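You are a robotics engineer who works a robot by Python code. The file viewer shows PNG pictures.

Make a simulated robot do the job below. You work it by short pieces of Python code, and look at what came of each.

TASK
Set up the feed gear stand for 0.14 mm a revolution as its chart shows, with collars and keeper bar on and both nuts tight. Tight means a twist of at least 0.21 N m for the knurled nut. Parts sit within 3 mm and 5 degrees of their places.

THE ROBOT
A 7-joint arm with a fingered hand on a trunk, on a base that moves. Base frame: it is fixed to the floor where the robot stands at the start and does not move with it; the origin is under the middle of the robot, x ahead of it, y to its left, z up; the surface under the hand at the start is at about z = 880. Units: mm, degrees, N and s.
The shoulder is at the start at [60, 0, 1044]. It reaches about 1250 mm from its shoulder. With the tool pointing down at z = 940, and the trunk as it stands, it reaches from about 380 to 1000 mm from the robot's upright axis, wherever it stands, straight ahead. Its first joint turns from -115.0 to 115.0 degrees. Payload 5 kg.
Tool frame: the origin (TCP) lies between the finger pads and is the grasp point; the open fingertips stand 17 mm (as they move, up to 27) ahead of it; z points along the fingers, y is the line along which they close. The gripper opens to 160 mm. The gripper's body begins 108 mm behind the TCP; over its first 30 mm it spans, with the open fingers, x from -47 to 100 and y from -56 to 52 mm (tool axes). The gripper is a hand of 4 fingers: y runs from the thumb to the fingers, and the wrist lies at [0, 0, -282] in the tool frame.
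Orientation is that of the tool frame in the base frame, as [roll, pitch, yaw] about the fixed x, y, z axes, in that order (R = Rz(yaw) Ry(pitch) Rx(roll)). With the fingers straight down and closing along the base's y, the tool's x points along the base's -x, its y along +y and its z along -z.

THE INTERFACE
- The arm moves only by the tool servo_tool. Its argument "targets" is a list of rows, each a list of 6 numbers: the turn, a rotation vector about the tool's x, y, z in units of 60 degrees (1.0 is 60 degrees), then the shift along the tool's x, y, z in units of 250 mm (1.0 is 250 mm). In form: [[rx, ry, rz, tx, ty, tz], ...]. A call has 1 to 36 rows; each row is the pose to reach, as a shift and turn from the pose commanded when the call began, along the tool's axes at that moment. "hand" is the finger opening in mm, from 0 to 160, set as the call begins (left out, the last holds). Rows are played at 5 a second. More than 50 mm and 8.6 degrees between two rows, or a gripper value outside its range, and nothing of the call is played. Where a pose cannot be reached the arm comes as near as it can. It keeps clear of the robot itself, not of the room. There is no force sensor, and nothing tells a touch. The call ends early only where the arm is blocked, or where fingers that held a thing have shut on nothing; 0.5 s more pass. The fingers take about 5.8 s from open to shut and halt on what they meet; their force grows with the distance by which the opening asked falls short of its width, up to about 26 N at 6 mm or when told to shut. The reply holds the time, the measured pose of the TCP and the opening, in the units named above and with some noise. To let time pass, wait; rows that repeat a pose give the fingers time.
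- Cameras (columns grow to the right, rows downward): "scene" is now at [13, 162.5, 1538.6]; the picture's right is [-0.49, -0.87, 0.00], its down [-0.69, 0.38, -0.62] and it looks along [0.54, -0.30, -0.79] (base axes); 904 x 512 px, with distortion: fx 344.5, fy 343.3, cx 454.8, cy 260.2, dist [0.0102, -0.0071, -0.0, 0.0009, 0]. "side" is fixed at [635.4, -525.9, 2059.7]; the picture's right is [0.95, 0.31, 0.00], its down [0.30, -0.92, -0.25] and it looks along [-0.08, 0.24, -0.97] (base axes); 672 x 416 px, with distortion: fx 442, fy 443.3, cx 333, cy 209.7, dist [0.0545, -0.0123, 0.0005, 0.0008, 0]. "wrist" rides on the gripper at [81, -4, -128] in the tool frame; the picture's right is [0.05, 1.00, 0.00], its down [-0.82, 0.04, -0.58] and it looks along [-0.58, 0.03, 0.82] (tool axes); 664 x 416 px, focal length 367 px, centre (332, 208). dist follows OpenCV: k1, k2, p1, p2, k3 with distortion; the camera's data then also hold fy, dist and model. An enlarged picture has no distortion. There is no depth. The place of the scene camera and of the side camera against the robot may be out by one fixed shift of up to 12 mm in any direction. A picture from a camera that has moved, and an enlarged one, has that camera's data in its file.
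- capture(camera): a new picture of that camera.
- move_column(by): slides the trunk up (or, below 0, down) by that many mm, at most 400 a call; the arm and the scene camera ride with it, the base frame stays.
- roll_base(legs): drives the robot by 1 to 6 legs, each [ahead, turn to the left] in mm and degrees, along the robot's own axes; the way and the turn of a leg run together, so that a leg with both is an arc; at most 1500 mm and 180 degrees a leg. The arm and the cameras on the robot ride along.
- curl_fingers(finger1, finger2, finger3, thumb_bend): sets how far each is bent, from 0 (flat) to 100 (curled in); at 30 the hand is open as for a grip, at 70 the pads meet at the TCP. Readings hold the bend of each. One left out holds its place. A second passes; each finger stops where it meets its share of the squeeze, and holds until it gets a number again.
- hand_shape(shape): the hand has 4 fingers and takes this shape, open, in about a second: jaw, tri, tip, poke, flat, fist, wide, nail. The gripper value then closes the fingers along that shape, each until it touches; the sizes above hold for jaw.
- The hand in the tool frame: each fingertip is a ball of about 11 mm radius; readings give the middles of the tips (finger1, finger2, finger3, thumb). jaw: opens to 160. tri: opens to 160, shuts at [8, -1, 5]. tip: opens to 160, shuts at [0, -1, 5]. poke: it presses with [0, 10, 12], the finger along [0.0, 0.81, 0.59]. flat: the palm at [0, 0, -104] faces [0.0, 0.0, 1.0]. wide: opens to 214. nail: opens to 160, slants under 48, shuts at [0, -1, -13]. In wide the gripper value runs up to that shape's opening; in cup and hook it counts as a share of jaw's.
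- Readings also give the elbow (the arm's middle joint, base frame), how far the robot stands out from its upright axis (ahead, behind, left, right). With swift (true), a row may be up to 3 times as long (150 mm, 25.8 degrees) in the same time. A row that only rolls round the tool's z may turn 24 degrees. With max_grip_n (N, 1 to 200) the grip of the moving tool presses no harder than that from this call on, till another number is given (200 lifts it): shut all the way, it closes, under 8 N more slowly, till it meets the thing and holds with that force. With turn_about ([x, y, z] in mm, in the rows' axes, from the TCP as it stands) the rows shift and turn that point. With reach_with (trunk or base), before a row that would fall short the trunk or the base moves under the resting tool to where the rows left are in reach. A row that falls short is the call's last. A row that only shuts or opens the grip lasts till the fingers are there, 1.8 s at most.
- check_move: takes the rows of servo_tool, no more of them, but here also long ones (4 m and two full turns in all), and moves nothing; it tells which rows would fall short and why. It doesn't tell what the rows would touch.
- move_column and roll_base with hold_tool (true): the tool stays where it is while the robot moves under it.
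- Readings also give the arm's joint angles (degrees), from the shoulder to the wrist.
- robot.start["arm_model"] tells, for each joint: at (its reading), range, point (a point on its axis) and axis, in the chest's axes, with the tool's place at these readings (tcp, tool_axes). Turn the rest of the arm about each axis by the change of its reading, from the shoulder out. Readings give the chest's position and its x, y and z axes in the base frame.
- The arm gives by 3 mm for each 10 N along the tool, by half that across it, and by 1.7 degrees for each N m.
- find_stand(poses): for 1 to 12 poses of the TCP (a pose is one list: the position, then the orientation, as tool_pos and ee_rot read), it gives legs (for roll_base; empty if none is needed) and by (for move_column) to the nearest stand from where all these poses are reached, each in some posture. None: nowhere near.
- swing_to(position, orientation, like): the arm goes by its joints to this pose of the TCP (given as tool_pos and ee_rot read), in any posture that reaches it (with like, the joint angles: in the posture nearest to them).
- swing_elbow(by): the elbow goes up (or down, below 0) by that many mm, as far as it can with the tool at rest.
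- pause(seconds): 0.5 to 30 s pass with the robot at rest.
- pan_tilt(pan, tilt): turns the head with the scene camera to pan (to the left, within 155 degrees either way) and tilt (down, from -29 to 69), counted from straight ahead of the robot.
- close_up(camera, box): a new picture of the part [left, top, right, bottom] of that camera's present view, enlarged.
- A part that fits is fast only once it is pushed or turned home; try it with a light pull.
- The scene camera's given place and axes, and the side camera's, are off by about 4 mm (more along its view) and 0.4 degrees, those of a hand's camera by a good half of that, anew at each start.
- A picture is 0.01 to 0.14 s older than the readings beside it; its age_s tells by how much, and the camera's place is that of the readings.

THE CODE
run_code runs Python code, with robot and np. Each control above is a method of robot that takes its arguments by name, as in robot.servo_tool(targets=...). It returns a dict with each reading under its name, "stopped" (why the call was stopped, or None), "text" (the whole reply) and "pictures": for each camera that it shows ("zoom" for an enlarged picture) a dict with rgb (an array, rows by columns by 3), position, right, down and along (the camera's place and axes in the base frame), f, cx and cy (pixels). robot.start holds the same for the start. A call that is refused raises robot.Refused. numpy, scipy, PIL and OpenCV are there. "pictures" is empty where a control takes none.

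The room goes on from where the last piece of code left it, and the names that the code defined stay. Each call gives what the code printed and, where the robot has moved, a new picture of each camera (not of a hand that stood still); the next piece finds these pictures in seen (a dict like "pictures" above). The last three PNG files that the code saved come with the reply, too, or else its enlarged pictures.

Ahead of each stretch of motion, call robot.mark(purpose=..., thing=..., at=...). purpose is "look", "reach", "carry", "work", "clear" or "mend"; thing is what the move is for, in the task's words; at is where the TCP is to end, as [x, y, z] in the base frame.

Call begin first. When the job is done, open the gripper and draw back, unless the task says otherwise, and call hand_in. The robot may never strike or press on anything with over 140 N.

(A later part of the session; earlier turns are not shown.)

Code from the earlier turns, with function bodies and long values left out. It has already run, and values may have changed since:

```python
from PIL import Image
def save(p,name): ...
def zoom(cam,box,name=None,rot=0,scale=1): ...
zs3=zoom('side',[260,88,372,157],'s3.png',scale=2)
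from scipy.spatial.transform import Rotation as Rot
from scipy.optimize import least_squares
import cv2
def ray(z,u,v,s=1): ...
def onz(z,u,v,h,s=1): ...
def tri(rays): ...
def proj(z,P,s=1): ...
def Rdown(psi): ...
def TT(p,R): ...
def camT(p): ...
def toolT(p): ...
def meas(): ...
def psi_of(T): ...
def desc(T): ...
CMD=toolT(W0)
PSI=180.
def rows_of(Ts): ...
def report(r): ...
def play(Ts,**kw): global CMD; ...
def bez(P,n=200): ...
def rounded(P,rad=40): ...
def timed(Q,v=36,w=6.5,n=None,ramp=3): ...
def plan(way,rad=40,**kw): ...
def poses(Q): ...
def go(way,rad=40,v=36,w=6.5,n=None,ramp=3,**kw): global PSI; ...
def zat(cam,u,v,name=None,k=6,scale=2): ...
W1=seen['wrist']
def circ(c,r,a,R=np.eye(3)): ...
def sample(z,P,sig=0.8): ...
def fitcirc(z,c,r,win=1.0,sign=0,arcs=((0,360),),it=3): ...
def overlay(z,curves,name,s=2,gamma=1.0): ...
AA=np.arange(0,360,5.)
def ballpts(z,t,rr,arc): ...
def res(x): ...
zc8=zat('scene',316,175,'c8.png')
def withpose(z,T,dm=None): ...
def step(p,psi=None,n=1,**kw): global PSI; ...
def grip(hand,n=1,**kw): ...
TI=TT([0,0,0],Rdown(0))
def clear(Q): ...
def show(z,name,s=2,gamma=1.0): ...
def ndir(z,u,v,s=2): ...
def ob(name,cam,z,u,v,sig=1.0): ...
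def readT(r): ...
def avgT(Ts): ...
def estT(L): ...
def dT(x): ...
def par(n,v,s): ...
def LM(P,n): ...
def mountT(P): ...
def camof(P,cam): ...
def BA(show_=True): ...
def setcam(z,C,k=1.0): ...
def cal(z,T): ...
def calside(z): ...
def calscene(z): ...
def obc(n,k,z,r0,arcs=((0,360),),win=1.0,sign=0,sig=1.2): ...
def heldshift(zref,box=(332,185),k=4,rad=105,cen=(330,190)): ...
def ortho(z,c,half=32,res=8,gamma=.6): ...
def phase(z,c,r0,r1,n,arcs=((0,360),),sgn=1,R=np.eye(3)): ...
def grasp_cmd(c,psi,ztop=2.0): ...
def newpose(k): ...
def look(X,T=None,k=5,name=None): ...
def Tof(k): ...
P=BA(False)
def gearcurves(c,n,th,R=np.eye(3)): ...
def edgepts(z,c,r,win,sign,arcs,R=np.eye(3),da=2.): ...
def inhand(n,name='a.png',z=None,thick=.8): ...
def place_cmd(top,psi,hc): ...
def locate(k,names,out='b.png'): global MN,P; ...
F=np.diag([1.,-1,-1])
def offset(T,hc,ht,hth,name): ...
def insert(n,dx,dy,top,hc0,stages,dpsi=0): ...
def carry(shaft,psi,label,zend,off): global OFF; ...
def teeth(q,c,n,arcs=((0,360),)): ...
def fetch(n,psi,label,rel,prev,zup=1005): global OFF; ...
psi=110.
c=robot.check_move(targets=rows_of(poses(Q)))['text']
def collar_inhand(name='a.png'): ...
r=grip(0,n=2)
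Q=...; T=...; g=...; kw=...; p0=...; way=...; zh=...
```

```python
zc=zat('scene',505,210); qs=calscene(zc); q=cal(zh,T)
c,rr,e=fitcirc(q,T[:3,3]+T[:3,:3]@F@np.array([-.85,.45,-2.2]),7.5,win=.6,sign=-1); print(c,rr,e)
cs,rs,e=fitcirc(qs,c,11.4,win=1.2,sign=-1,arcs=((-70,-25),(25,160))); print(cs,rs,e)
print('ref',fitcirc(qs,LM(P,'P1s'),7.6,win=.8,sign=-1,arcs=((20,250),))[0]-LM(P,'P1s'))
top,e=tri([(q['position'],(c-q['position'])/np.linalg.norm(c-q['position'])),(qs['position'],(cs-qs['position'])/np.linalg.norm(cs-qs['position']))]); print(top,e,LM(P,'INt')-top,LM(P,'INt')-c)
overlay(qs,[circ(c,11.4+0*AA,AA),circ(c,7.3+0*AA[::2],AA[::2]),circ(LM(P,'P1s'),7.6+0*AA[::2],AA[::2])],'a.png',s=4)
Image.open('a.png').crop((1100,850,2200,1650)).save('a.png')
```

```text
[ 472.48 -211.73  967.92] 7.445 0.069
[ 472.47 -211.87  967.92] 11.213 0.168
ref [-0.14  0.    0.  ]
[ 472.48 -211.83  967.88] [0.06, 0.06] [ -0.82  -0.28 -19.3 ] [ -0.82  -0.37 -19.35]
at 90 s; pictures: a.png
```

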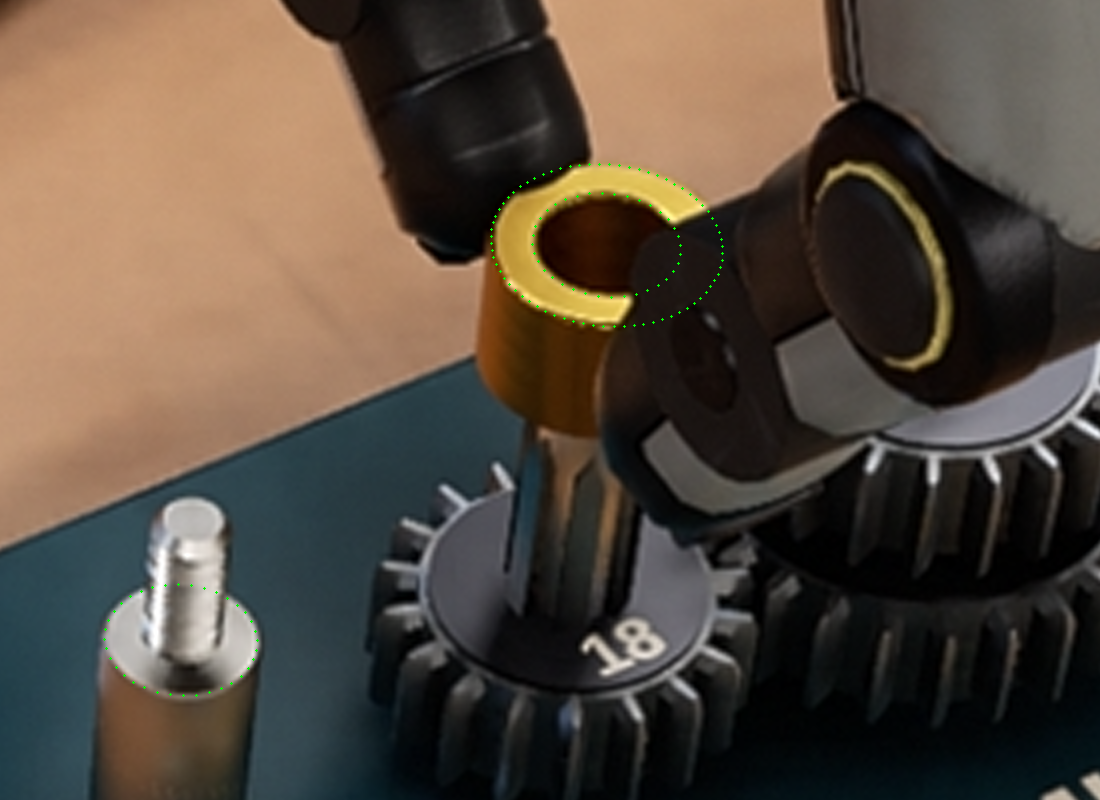

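```python
hct=np.linalg.inv(T)@np.r_[top,1]; p0=CMD[:3,3].copy(); zoff=p0[2]-top[2]
go([[p0[0]-.65,p0[1]+0.0,p0[2]-2,90],[p0[0]-.65,p0[1]+0.0,961+zoff,90]],rad=1.5,v=4,ramp=1)
T=locate(19,['P1t','MIDt','OUTt','P2t','h3']); top=(T@hct)[:3]; d=LM(P,'INt')-top; print('to go',d)
if np.abs(d[:2]).max()<1.2:
    p0=CMD[:3,3].copy()
    go([[p0[0]+d[0],p0[1]+d[1],p0[2]-1,90],[p0[0]+d[0],p0[1]+d[1],935.2+zoff,90]],rad=1,v=5,ramp=3)
    dd,z=heldshift(zh); show(z,'a.png',gamma=.7)
    T=locate(20,['P1t','INt','MIDt','OUTt','h3']); print((T@hct)[:3])
```

```text
t 91.0 stopped None gap 22.3 tips [[30.2, 94.6, 4.2], [0.4, 18.6, 5.4], [-29.8, 95.1, 5.1], [0.3, -23.4, 3.3]] bend [27.0, 66.0, 27.0, 64.0]
 read [471.5, -211.4, 962.1] [-179.9, -0.2, 90.2] q [6.5, 7.5, -22.2, 127.1, 3.9, 46.2, -31.5] chest [-0.8, -0.8, 1044.2]
 cmd  p=[ 471.17 -211.68  963.25] psi=90.00 zaxis_deg=[0. 0.]
 meas p=[ 472.62 -211.84  964.26] psi=90.28 zaxis_deg=[-0.17  0.02]  d [ 1.45 -0.16  1.01]
P1t [-0.44  0.34] 2.987 0.02 True
MIDt [-0.56  0.19] 3.519 0.02 True
OUTt [-0.6   0.09] 3.518 0.03 True
P2t [-0.64  0.02] 2.982 0.031 True
h3 [-0.57  0.43] 7.179 0.039 True
worst [(('g20', ('scene', 0)), np.float64(1.3)), (('h3', ('scene', 7)), np.float64(1.0)), (('b01', ('scene', 1)), np.float64(1.0)), (('b01', 'side'), np.float64(1.0)), (('peg18', 'side'), np.float64(0.9))]
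mount [ 1.28 -0.84 -6.79 -0.15  0.22  0.01  0.  ] stand [ 471.64 -256.09    0.02] [903.34] [948.56]
tool p=[ 472.23 -211.99  963.01] psi=90.22 zaxis_deg=[-0.09  0.08]  minus cmd [ 1.06 -0.31 -0.24]
to go [ -0.26   0.79 -12.2 ]
t 92.8 stopped None gap 22.2 tips [[30.2, 94.6, 4.2], [0.4, 18.6, 5.4], [-29.8, 95.1, 5.1], [-0.1, -22.2, 3.0]] bend [27.0, 66.0, 27.0, 64.0]
 read [470.3, -211.4, 937.2] [-180.0, -0.2, 90.2] q [7.0, 9.6, -21.9, 128.7, 5.3, 42.7, -32.8] chest [-0.2, -0.3, 1044.0]
 cmd  p=[ 470.91 -210.9   937.45] psi=90.00 zaxis_deg=[0. 0.]
 meas p=[ 472.03 -212.27  937.54] psi=90.37 zaxis_deg=[0.   0.04]  d [ 1.12 -1.37  0.09]
held shift mm [0.33 0.  ] 0.46
P1t [-0.33 -0.05] 2.977 0.01 True
INt [-0.37  0.09] 3.505 0.011 True
MIDt [-0.4  0.2] 3.497 0.019 True
OUTt [-0.45  0.36] 3.505 0.03 True
h3 [-0.06  0.13] 7.156 0.04 True
worst [(('g20', ('scene', 0)), np.float64(1.3)), (('h3', ('scene', 7)), np.float64(1.0)), (('b01', ('scene', 1)), np.float64(1.0)), (('b01', 'side'), np.float64(1.0)), (('g24', ('scene', 1)), np.float64(0.9))]
mount [ 1.28 -0.83 -6.79 -0.15  0.22  0.01  0.  ] stand [ 471.62 -256.11    0.02] [903.32] [948.54]
tool p=[ 471.4  -211.41  937.68] psi=90.24 zaxis_deg=[-0.05  0.06]  minus cmd [ 0.49 -0.51  0.23]
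[ 471.06 -212.3   935.44]
at 93 s; pictures: scene, wrist, side, a.png, b.png
```

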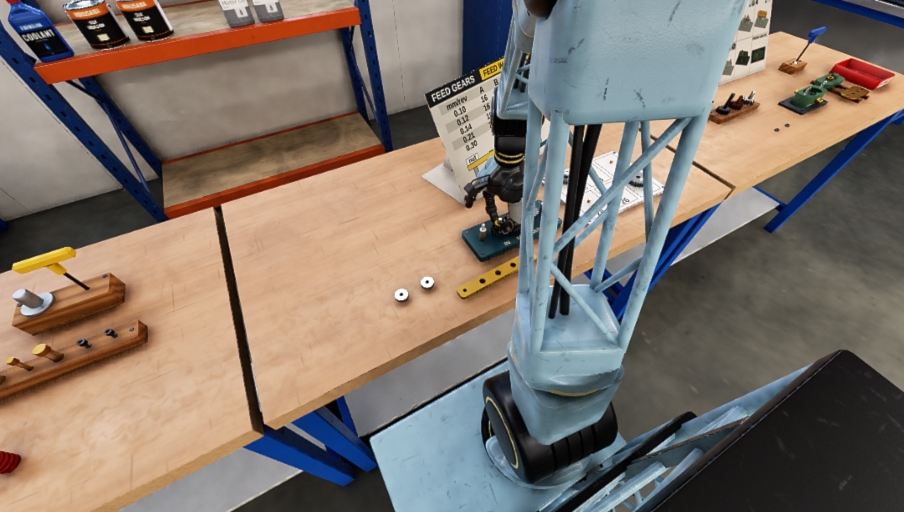

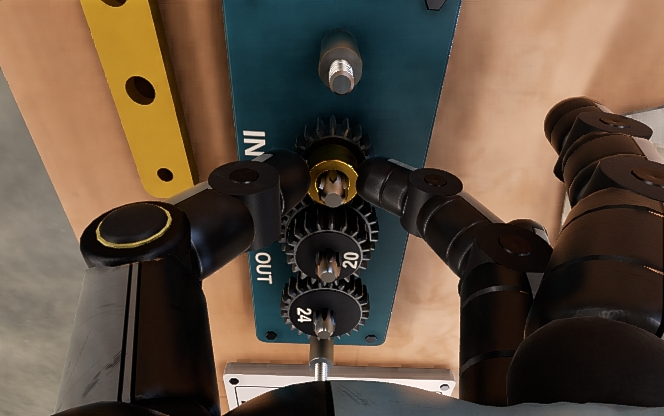

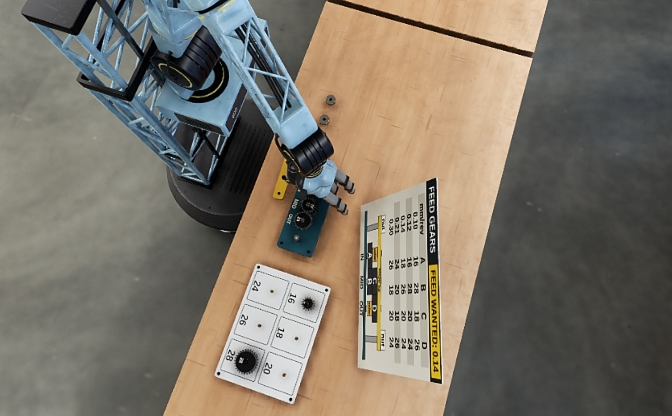

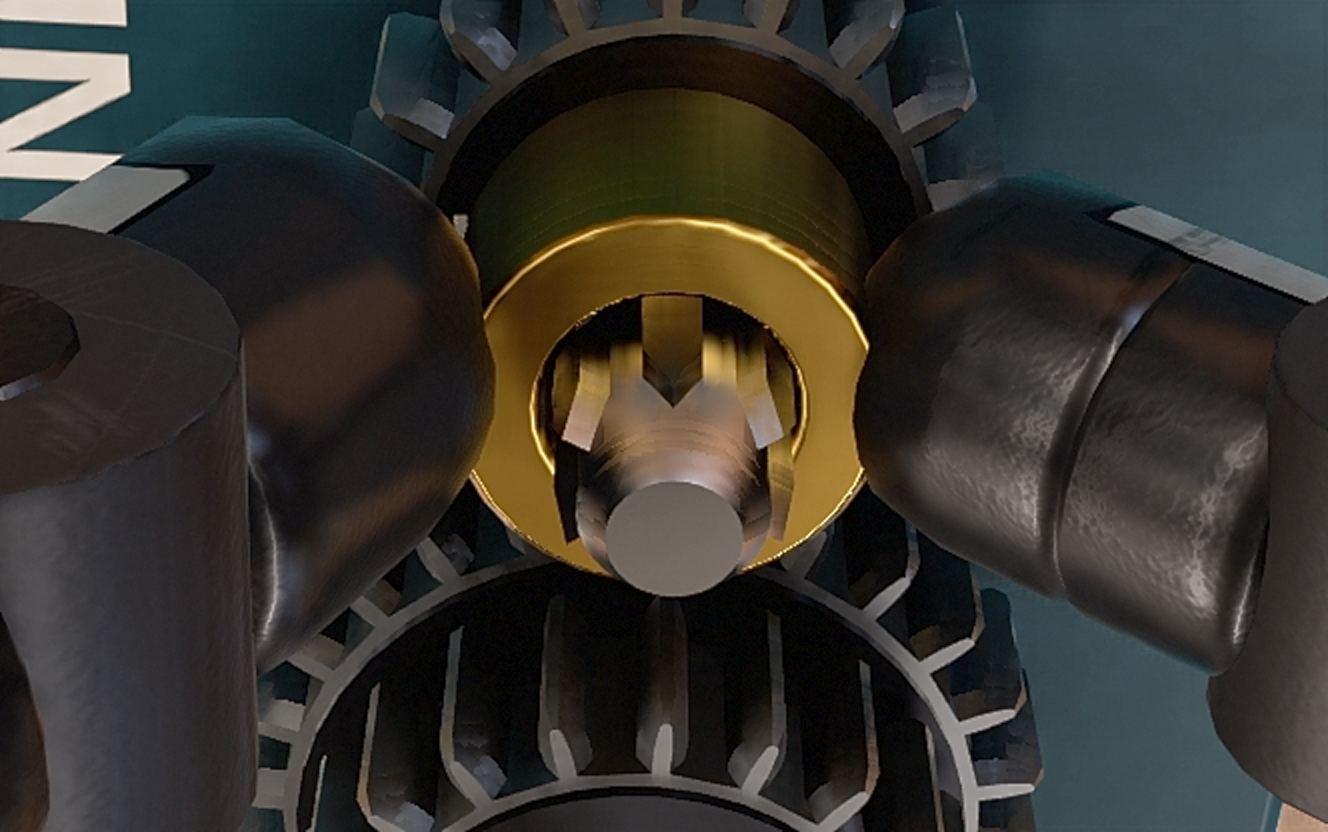

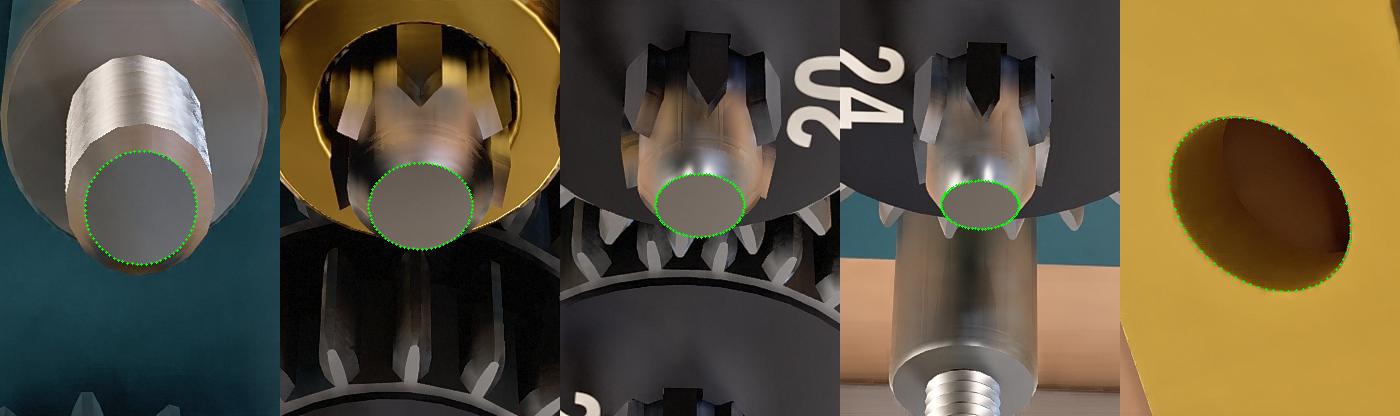

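```python
Wn=robot.capture(camera='wrist')['pictures']['wrist']
zb=zat('wrist',190,110,k=2.3); q=cal(zb,T)
h0,h4=LM(P,'h0'),LM(P,'h4'); ax=(h0-h4)/np.linalg.norm(h0-h4); nx=np.array([ax[1],-ax[0],0]); bc=(h0+h4)/2
print(bc,np.degrees(np.arctan2(ax[1],ax[0])),np.linalg.norm(h0-h4))
L=np.linspace(-108,108,100)[:,None]
ys=np.linspace(-378,-134,100)
overlay(q,[bc+ax*L+nx*15,bc+ax*L-nx*15,bc+ax*L+nx*15-[0,0,10],np.stack([424.6+0*ys,ys,900+0*ys],1)],'a.png',gamma=.7)
qs=calside(zs3); print('table edge',onz(qs,270,320,880,2),onz(qs,70,825,880,2))
qi=cal(W1,TI)
for gap,fj,fk,tj,tk in ((20.4,(433,180),(513,246),(243,175),(135,222)),(30.4,(450,181),(527,248),(232,174),(125,224)),(43.7,(465,182),(538,250),(218,174),(106,227)),(59.8,(481,184),(553,253),(199,174),(88,230))):
    print(gap,[ (onz_ if 0 else (lambda o,d:(o+d*(xp-o[0])/d[0])*[1,-1,-1])(*ray(qi,*uv))).round(1) for uv,xp in ((fj,13),(fk,14),(tj,15),(tk,18))])
qc=calscene(zc8); Tc=Tof(2)
g=(np.arange(800)+.5)/4-100; Y,Z=np.meshgrid(g,(np.arange(560)+.5)/4-110)
PP=np.stack([0*Y+6,Y,Z],-1)@Tc[:3,:3].T+Tc[:3,3]
im=(255*(np.clip(sample(qc,PP,.3),0,255)/255)**.6).astype(np.uint8).copy()
for k in range(0,800,80): cv2.line(im,(k,0),(k,560),(0,255,0),1)
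for k in range(40,560,80): cv2.line(im,(0,k),(800,k),(0,255,0),1)
Image.fromarray(im).resize((1600,1120),Image.LANCZOS).save('b.png')
```

```text
[ 372.46 -147.35  889.68] 92.94617338914959 183.9694449120549
table edge [302.91  -8.85 880.  ] [ 302.63 -147.18  880.  ]
20.4 [array([ 13. ,  37.4, -14.5]), array([ 14. ,  52.1, -52.9]), array([ 15. , -33. , -20.3]), array([ 18. , -56. , -53.5])]
30.4 [array([ 13. ,  43.9, -14.7]), array([ 14. ,  56. , -53.6]), array([ 15. , -37. , -19.9]), array([ 18. , -58.3, -54.6])]
43.7 [array([ 13. ,  49.6, -15. ]), array([ 14. ,  58.9, -54.3]), array([ 15. , -41.9, -20.4]), array([ 18. , -62.6, -56.2])]
59.8 [array([ 13. ,  55.4, -16. ]), array([ 14. ,  62.9, -55.4]), array([ 15. , -48.4, -20.9]), array([ 18. , -66.6, -57.8])]
at 93 s; pictures: a.png, b.png
```

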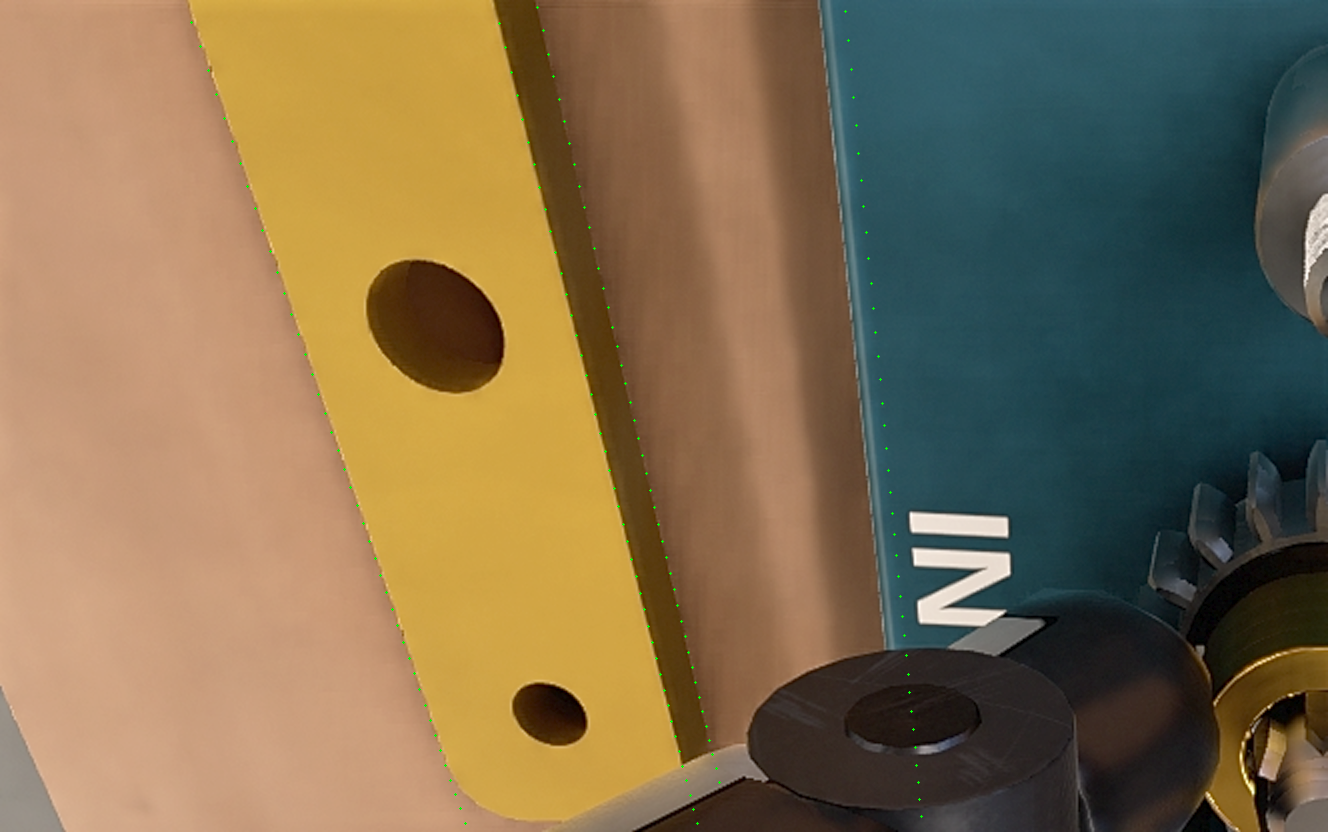

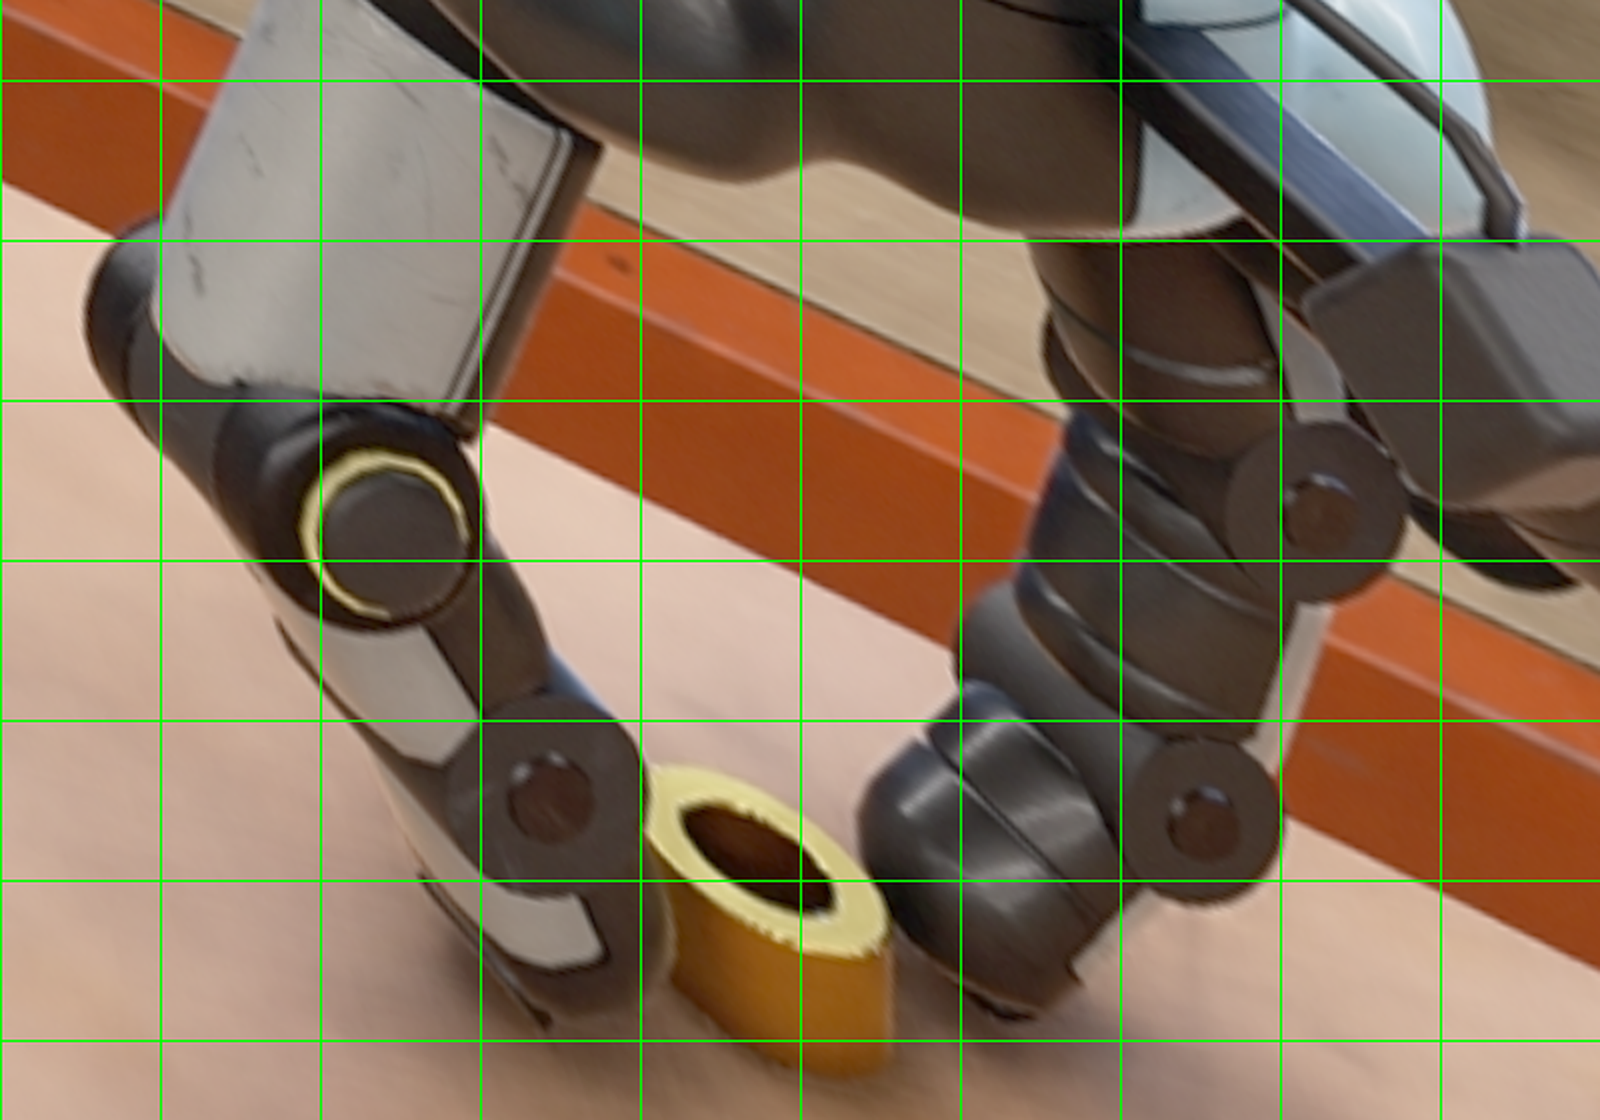

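```python
p0=CMD[:3,3].copy()
way=[[p0[0],p0[1],997,90],[371.0,-147.0,990,-78],[371.0,-147.0,916,-87.05]]; kw=dict(rad=[20,25],v=25,w=8.3,ramp=2)
Q=plan(way,**kw); c=robot.check_move(targets=rows_of(poses(Q)+poses([[371,-147,898,-87.05]])))['text']; print(len(Q),clear(Q),c)
assert c.startswith('every') and len(Q)<=36
robot.mark(purpose='clear',thing='collar on the IN shaft',at=[float(p0[0]),float(p0[1]),980.])
r=robot.hand_shape(shape='jaw'); report(r)
robot.mark(purpose='reach',thing='keeper bar',at=[371.3,-147.4,898.])
r=go(way,hand=35,**kw); print(r['text'])
T=locate(21,['h1','h2','h3','h0'])
zs=zat('side',300,180,'c.png',k=4)
```

```text
26 23.48409174955049 every row is in reach
fingertips at the last pose, as now bent (base frame): [[279.0, -183.0, 894.0], [352.0, -149.0, 893.0], [275.0, -123.0, 893.0], [393.0, -147.0, 895.0]]
t 93.7 stopped None gap 159.2 tips [[29.8, 90.7, 6.0], [-0.2, 82.6, 8.8], [-29.7, 90.2, 6.1], [0.4, -88.2, 6.4]] bend [30.0, 34.0, 30.0, 31.0]
 read [470.3, -211.1, 937.4] [-179.9, -0.2, 90.2] q [7.0, 9.6, -21.9, 128.7, 5.3, 42.6, -32.8] chest [-0.2, -0.3, 1043.9]
 cmd  p=[ 470.91 -210.9   937.45] psi=90.00 zaxis_deg=[0. 0.]
 meas p=[ 471.09 -210.51  937.44] psi=90.24 zaxis_deg=[-0.2   0.03]  d [ 0.17  0.39 -0.01]
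t 99.4 stopped None gap 36.1 tips [[30.1, 28.2, 5.6], [0.2, 28.9, 5.7], [-29.2, 27.5, 5.8], [0.3, -30.2, 4.6]] bend [61.0, 62.0, 62.0, 61.0]
 read [370.4, -148.7, 915.9] [-179.9, 0.0, -86.9] q [10.8, -0.8, -14.7, 144.6, -0.2, 35.9, 151.5] chest [-0.3, -0.3, 1043.9]
 cmd  p=[ 371. -147.  916.] psi=-87.05 zaxis_deg=[0. 0.]
 meas p=[ 370.36 -147.9   916.41] psi=-86.90 zaxis_deg=[0.1  0.02]  d [-0.64 -0.9   0.41]
time: 99.4
tool_pos: [370.4, -148.7, 915.9]
ee_rot: [-179.9, 0.0, -86.9]
finger_gap: 36.1
shape: jaw
bend: [61.0, 62.0, 62.0, 61.0]
fingertips: [[30.1, 28.2, 5.6], [0.2, 28.9, 5.7], [-29.2, 27.5, 5.8], [0.3, -30.2, 4.6]]
joint angles: [10.8, -0.8, -14.7, 144.6, -0.2, 35.9, 151.5]
elbow: [94.7, -17.0, 1545.2]
joints allow a turn about the tool's z of: [20.0, -320.0]
trunk travel left (down, up): [-399.0, 591.0]
robot x, y, heading: [-3.2, 1.3, 0.0]
stands out: [454.0, 310.0, 350.0, 350.0]
chest position: [-0.3, -0.3, 1043.9]
chest axes: [[1.0, 0.0, 0.0], [0.0, 1.0, 0.0], [0.0, 0.0, 1.0]]
head pan, tilt: [-29.2, 51.8]
h1 [-0.51  0.36] 7.23 0.029 True
h2 [-0.75  0.33] 7.224 0.031 True
h3 [-0.68 -0.01] 7.189 0.041 True
h0 [-0.43  0.45] 4.532 0.029 True
worst [(('g20', ('scene', 0)), np.float64(1.3)), (('h3', ('scene', 7)), np.float64(1.1)), (('b01', 'side'), np.float64(1.0)), (('b01', ('scene', 1)), np.float64(1.0)), (('OUTf', ('scene', 7)), np.float64(0.9))]
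mount [ 1.26 -0.89 -6.77 -0.15  0.22 -0.    0.  ] stand [ 471.54 -256.12    0.03] [903.34] [948.56]
tool p=[ 371.   -147.83  915.7 ] psi=-86.88 zaxis_deg=[ 0.08 -0.01]  minus cmd [ 0.   -0.83 -0.3 ]
at 99 s; pictures: scene, wrist, side, b.png, c.png
```

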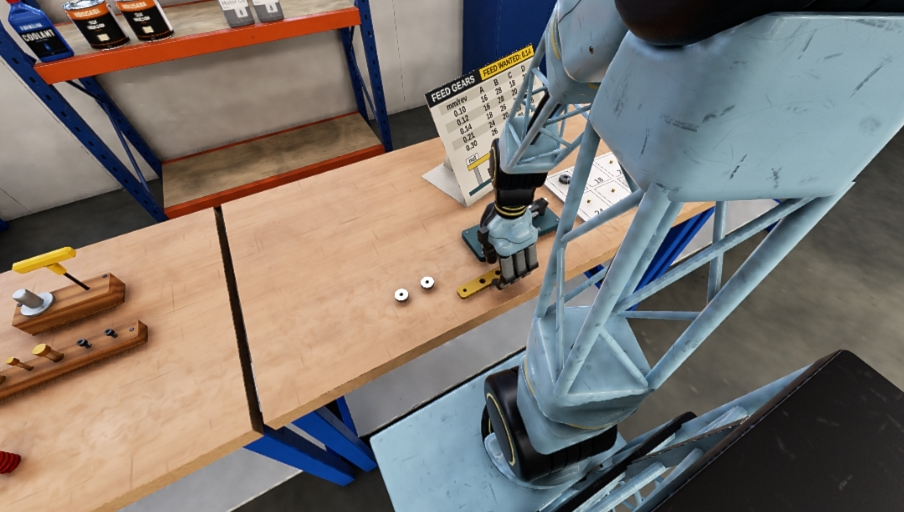

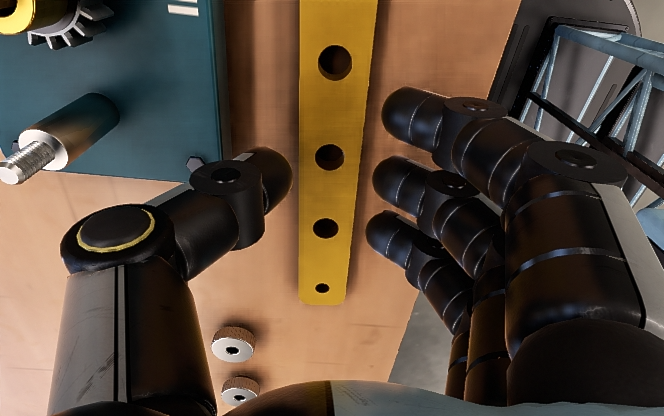

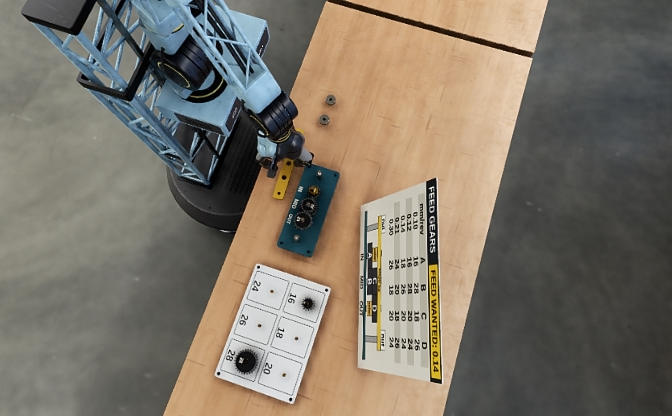

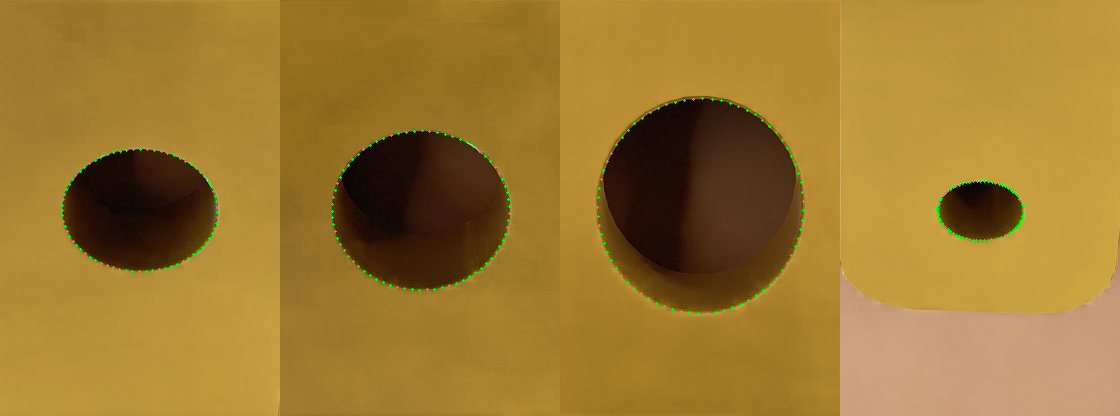

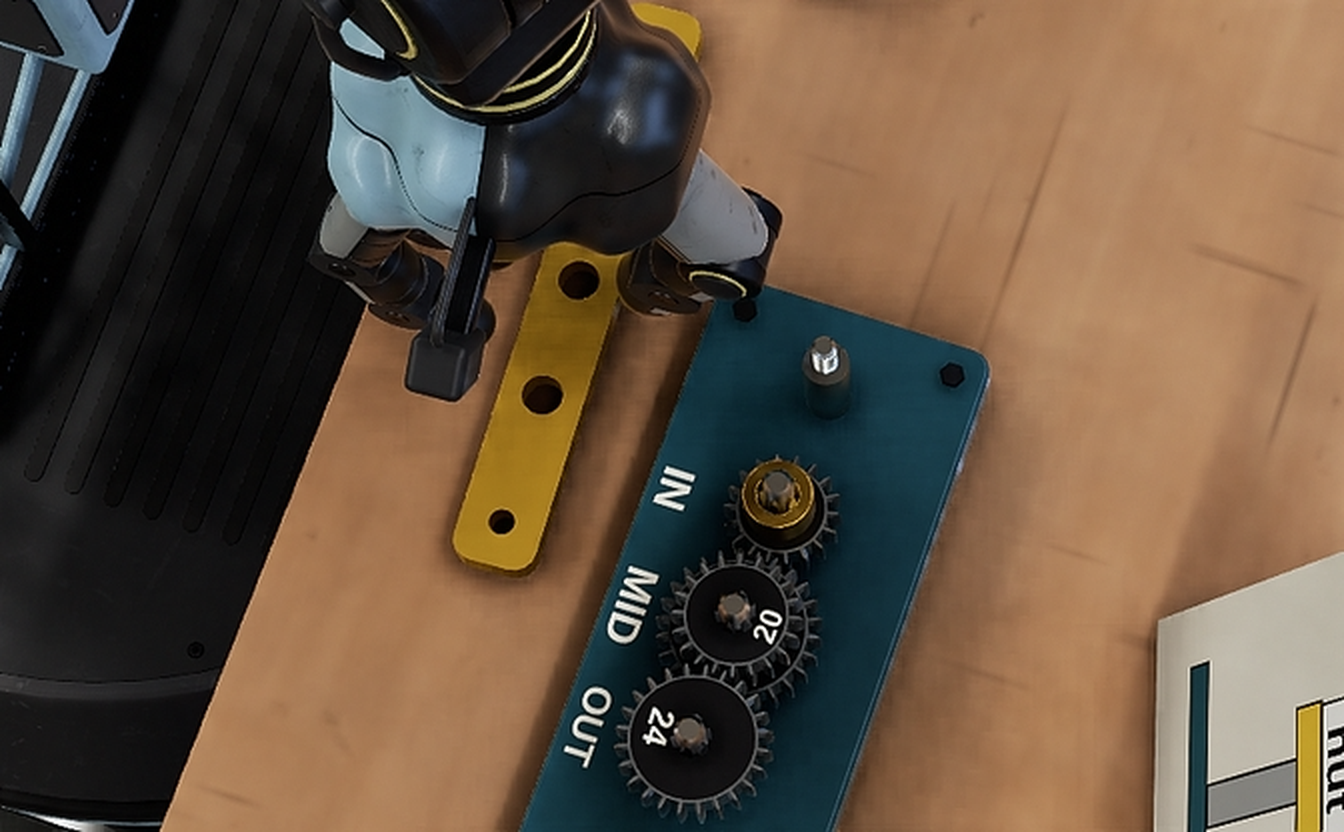

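```python
zn=zat('wrist',236,360,'c.png'); Tn=T.copy()
print(LM(P,'h2'))
go([[371.7,-146.6,910,-87.15],[371.7,-146.6,897.3,-87.15]],rad=4,v=6,ramp=2)
def bar_inhand(name='a.png',guess=None):
    g=np.array([0,0.6,-8.3,0,0,0.]) if guess is None else np.array(guess)
    Es=[];cur=[]
    def BT(x): return TT(x[:3],Rot.from_rotvec(np.radians(x[3:])).as_matrix())
    for s,r0 in ((44,7.2),(0,7.2),(-44,7.2),(-92,4.5)):
        c0=(BT(g)@[s,0,0,1])[:3]; z=look(c0,TI,k=5); q=cal(z,TI); q=dict(q)
        im=q['rgb'].astype(float); y=(np.minimum(im[...,0],im[...,1]*1.35)-im[...,2]*1.5).clip(0,255); q['rgb']=np.repeat(y[...,None],3,-1)
        c,rr,e=fitcirc(q,c0,r0,win=2.0,sign=1,it=4); E,a=edgepts(q,c,rr,.5,1,((0,360),),da=4.); Es.append((s,r0,E-q['position'])); o=q['position']
    def rs(x):
        Bm=BT(x); nn=Bm[:3,2]; out=[]
        for s,r0,D in Es:
            cc=(Bm@[s,0,0,1])[:3]; X=o+D*(((cc-o)@nn)/(D@nn))[:,None]; out.append(np.linalg.norm(X-cc,axis=1)-r0)
        return np.concatenate(out)
    f=least_squares(rs,g); f=least_squares(rs,f.x,loss='cauchy',f_scale=.06)
    print('bar in hand',f.x,'res',np.median(np.abs(f.fun)).round(3))
    z=zat('wrist',332,200,k=1.35); Bm=BT(f.x); L=np.linspace(-108,108,100)
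    overlay(cal(z,TI),[circ((Bm@[s,0,0,1])[:3],r0+0*AA[::2],AA[::2],Bm[:3,:3]) for s,r0,_ in Es]+[np.stack([L,0*L+w,0*L],1)@Bm[:3,:3].T+Bm[:3,3] for w in (-15,15)],name,gamma=.7)
    return f.x,Bm
bx,Bm=bar_inhand('b.png')
r=grip(0,max_grip_n=20)
bx,Bm=bar_inhand(guess=bx)
```

```text
[ 372.45 -147.35  889.69]
t 100.6 stopped None gap 36.6 tips [[30.1, 28.2, 5.6], [-0.7, 28.1, 6.1], [-29.8, 27.0, 5.8], [0.3, -30.2, 4.6]] bend [61.0, 62.0, 62.0, 61.0]
 read [372.0, -147.3, 898.4] [-179.9, 0.0, -87.3] q [10.9, 1.6, -14.7, 145.4, 0.8, 33.0, 151.1] chest [-0.5, -0.2, 1044.1]
 cmd  p=[ 371.7 -146.6  897.3] psi=-87.15 zaxis_deg=[0. 0.]
 meas p=[ 372.13 -147.74  898.09] psi=-87.30 zaxis_deg=[ 0.07 -0.07]  d [ 0.43 -1.14  0.79]
bar in hand [ 0.04  0.33 -9.26  0.86  0.14  0.24] res 0.05
t 102.1 stopped None gap 27.2 tips [[29.7, 21.8, 5.9], [-0.9, 21.8, 5.9], [-30.0, 22.1, 5.8], [-0.1, -24.0, 2.3]] bend [64.0, 64.0, 64.0, 63.0]
 read [372.3, -147.3, 898.4] [-179.5, 0.0, -87.3] q [10.9, 1.5, -14.7, 145.5, 1.0, 32.8, 150.9] chest [-0.4, -0.2, 1043.9]
 cmd  p=[ 371.7 -146.6  897.3] psi=-87.15 zaxis_deg=[0. 0.]
 meas p=[ 373.29 -148.34  898.73] psi=-87.28 zaxis_deg=[0.41 0.06]  d [ 1.59 -1.74  1.43]
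bar in hand [ 0.08  0.54 -8.93  0.21  0.14  0.04] res 0.06
at 102 s; pictures: scene, wrist, side, c.png, b.png, a.png
```

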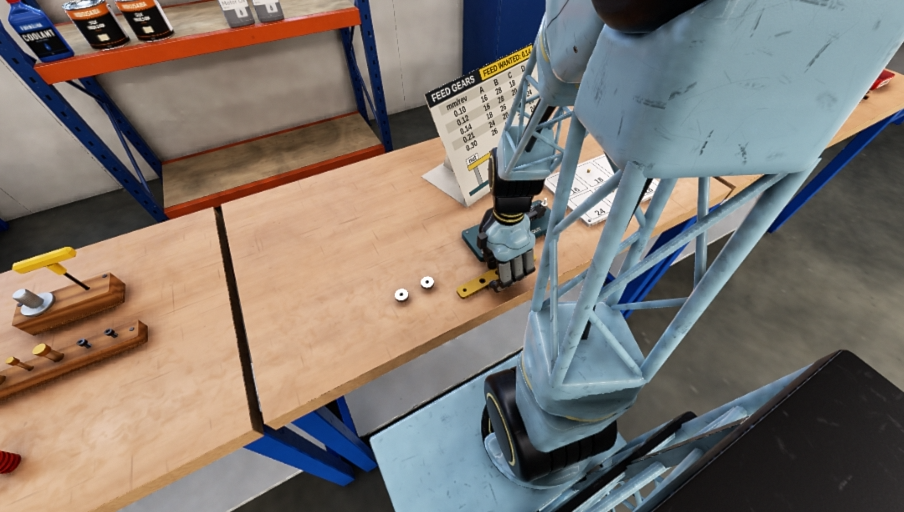

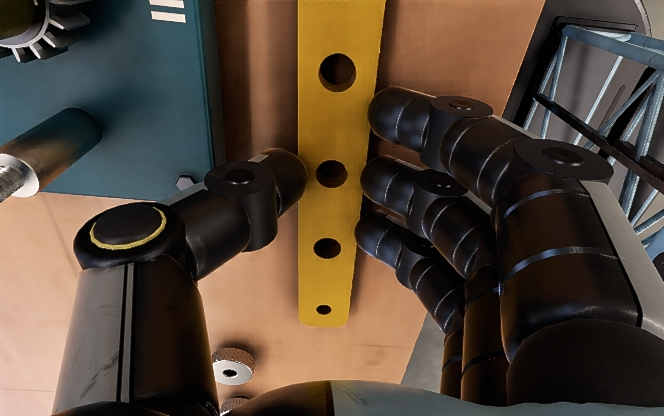

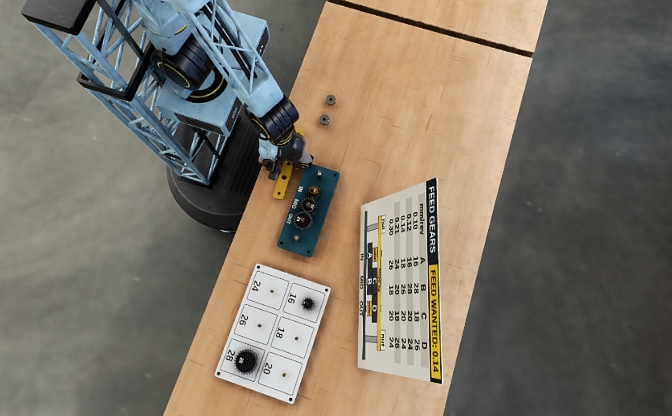

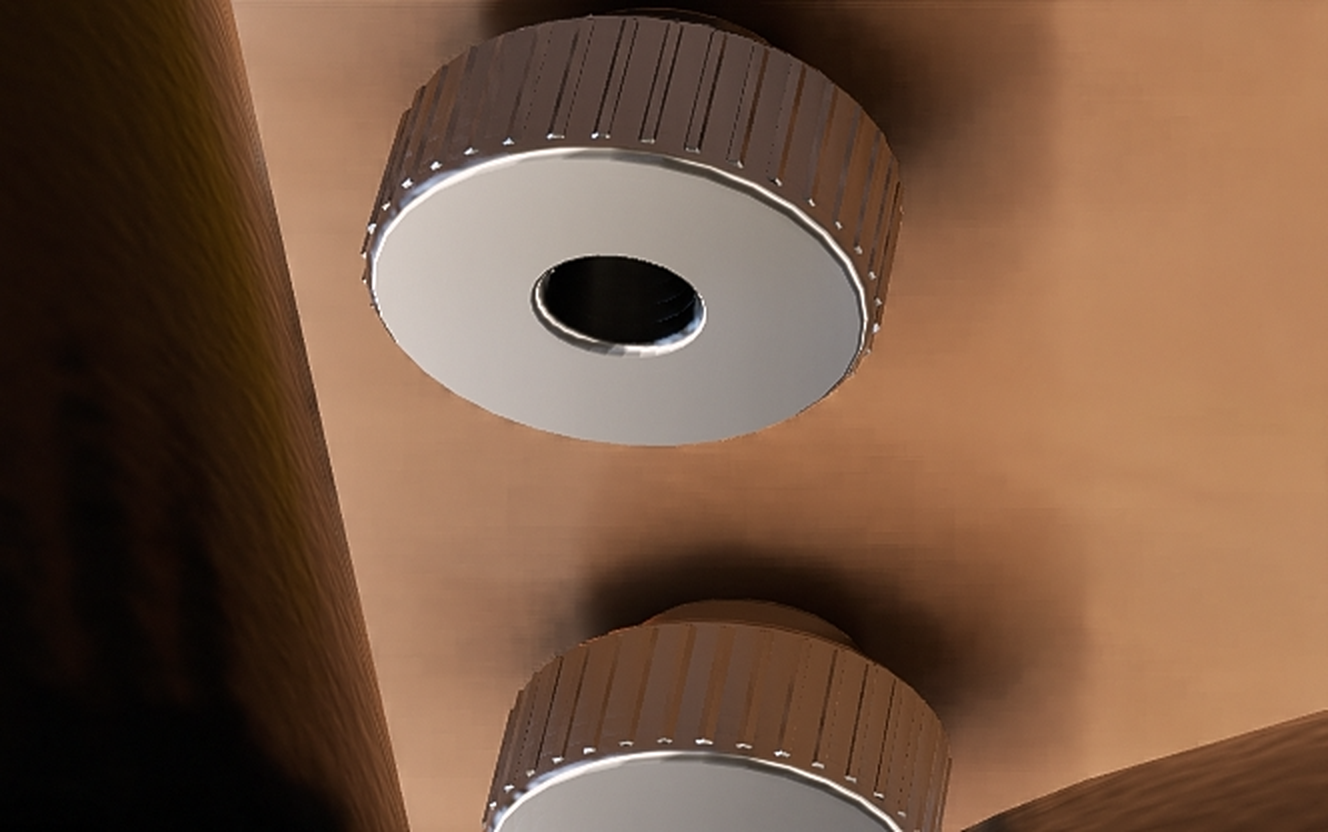

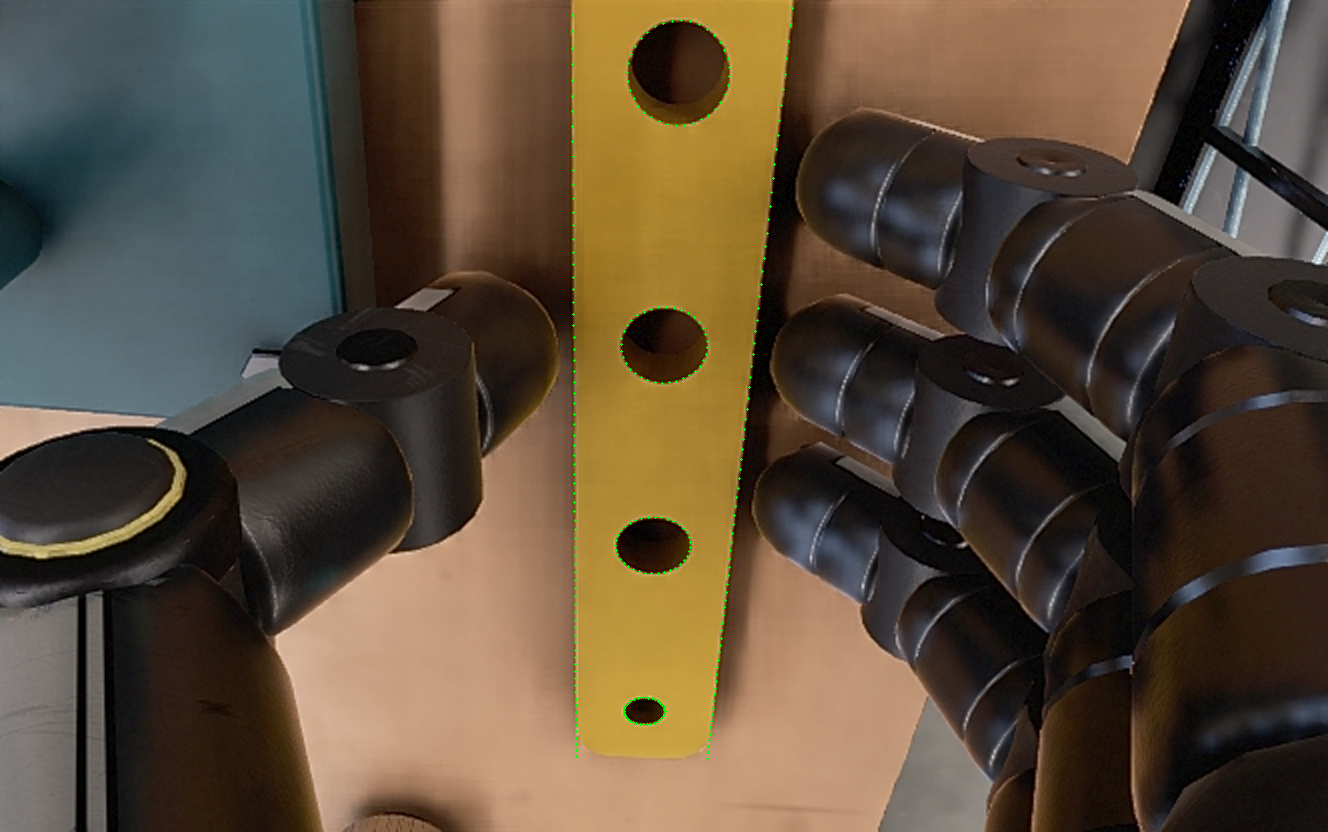

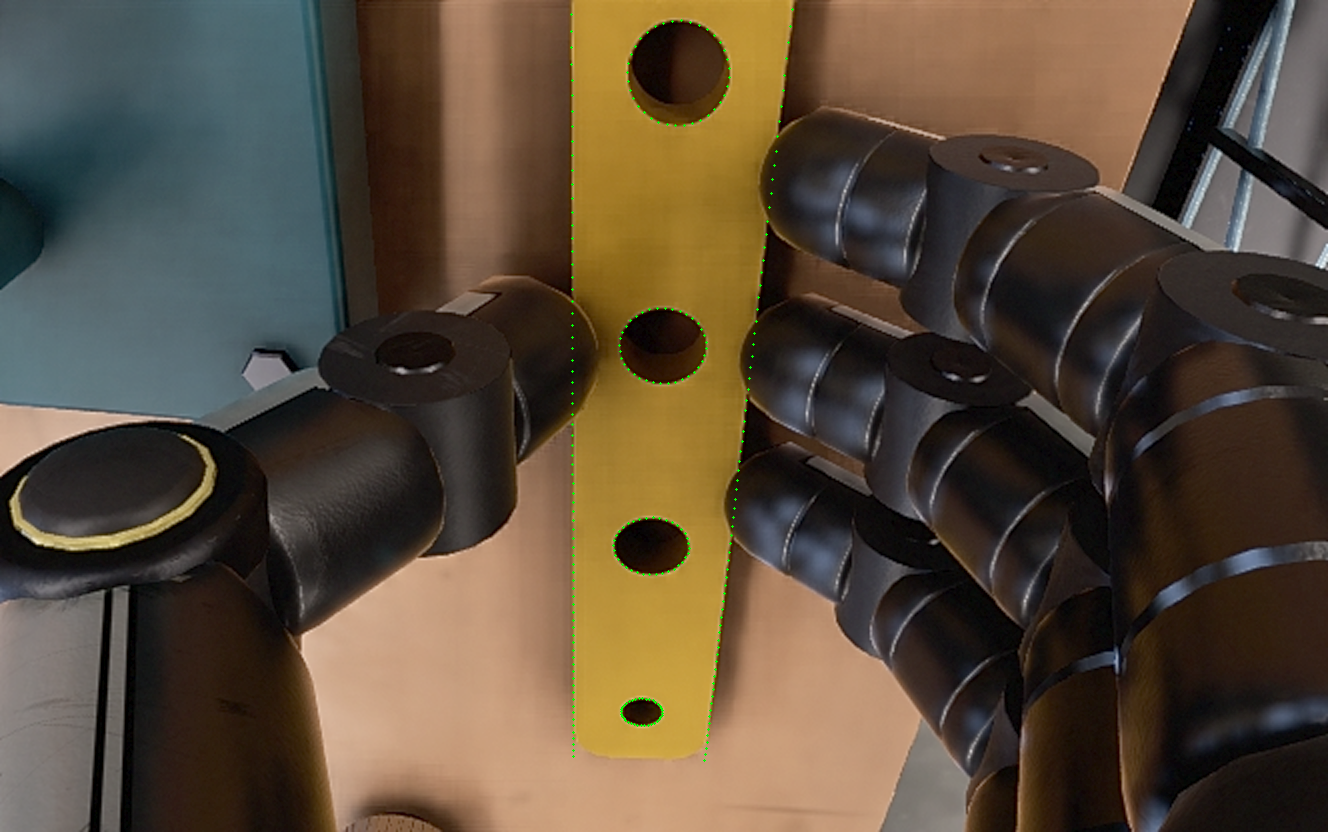

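```python
robot.mark(purpose='carry',thing='keeper bar onto the studs and shafts',at=[471.,-256.,955.5])
bx0=bx.copy()
go([[371.7,-146.6,909,-87.15]],v=4,ramp=2)
bx,Bm=bar_inhand(guess=bx)
zc=zat('scene',500,270,'c.png')
```

```text
STOPPED time: 103.7
tool_pos: [371.6, -147.3, 908.3]
ee_rot: [-179.9, -0.1, -87.3]
finger_gap: 13.3
shape: jaw
bend: [67.0, 67.0, 67.0, 66.0]
fingertips: [[30.3, 16.6, 6.3], [0.2, 16.0, 6.3], [-29.6, 17.0, 5.8], [0.1, -18.9, 4.6]]
joint angles: [10.8, 0.2, -14.7, 144.9, 0.2, 34.8, 151.6]
elbow: [99.9, -15.8, 1540.0]
joints allow a turn about the tool's z of: [20.0, -320.0]
trunk travel left (down, up): [-399.0, 591.0]
robot x, y, heading: [-3.2, 1.3, 0.0]
stands out: [448.0, 310.0, 350.0, 350.0]
chest position: [-0.3, -0.3, 1043.9]
chest axes: [[1.0, 0.0, 0.0], [0.0, 1.0, 0.0], [0.0, 0.0, 1.0]]
head pan, tilt: [-29.2, 51.8]
stopped in row 4: the held thing left the tool; the commanded pose is now the measured one
t 103.7 stopped stopped in row 4: the held thing left the tool; the commanded pose is now the measured one gap 13.3 tips [[30.3, 16.6, 6.3], [0.2, 16.0, 6.3], [-29.6, 17.0, 5.8], [0.1, -18.9, 4.6]] bend [67.0, 67.0, 67.0, 66.0]
 read [371.6, -147.3, 908.3] [-179.9, -0.1, -87.3] q [10.8, 0.2, -14.7, 144.9, 0.2, 34.8, 151.6] chest [-0.3, -0.3, 1043.9]
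 cmd  p=[ 371.7 -146.6  909. ] psi=-87.15 zaxis_deg=[0. 0.]
 meas p=[ 371.94 -148.79  908.53] psi=-87.32 zaxis_deg=[0.15 0.04]  d [ 0.24 -2.19 -0.47]
bar in hand [ 4.09  1.6  -2.11 -2.07 -2.71 -0.1 ] res 0.336
at 104 s; pictures: scene, wrist, side, a.png, c.png
```

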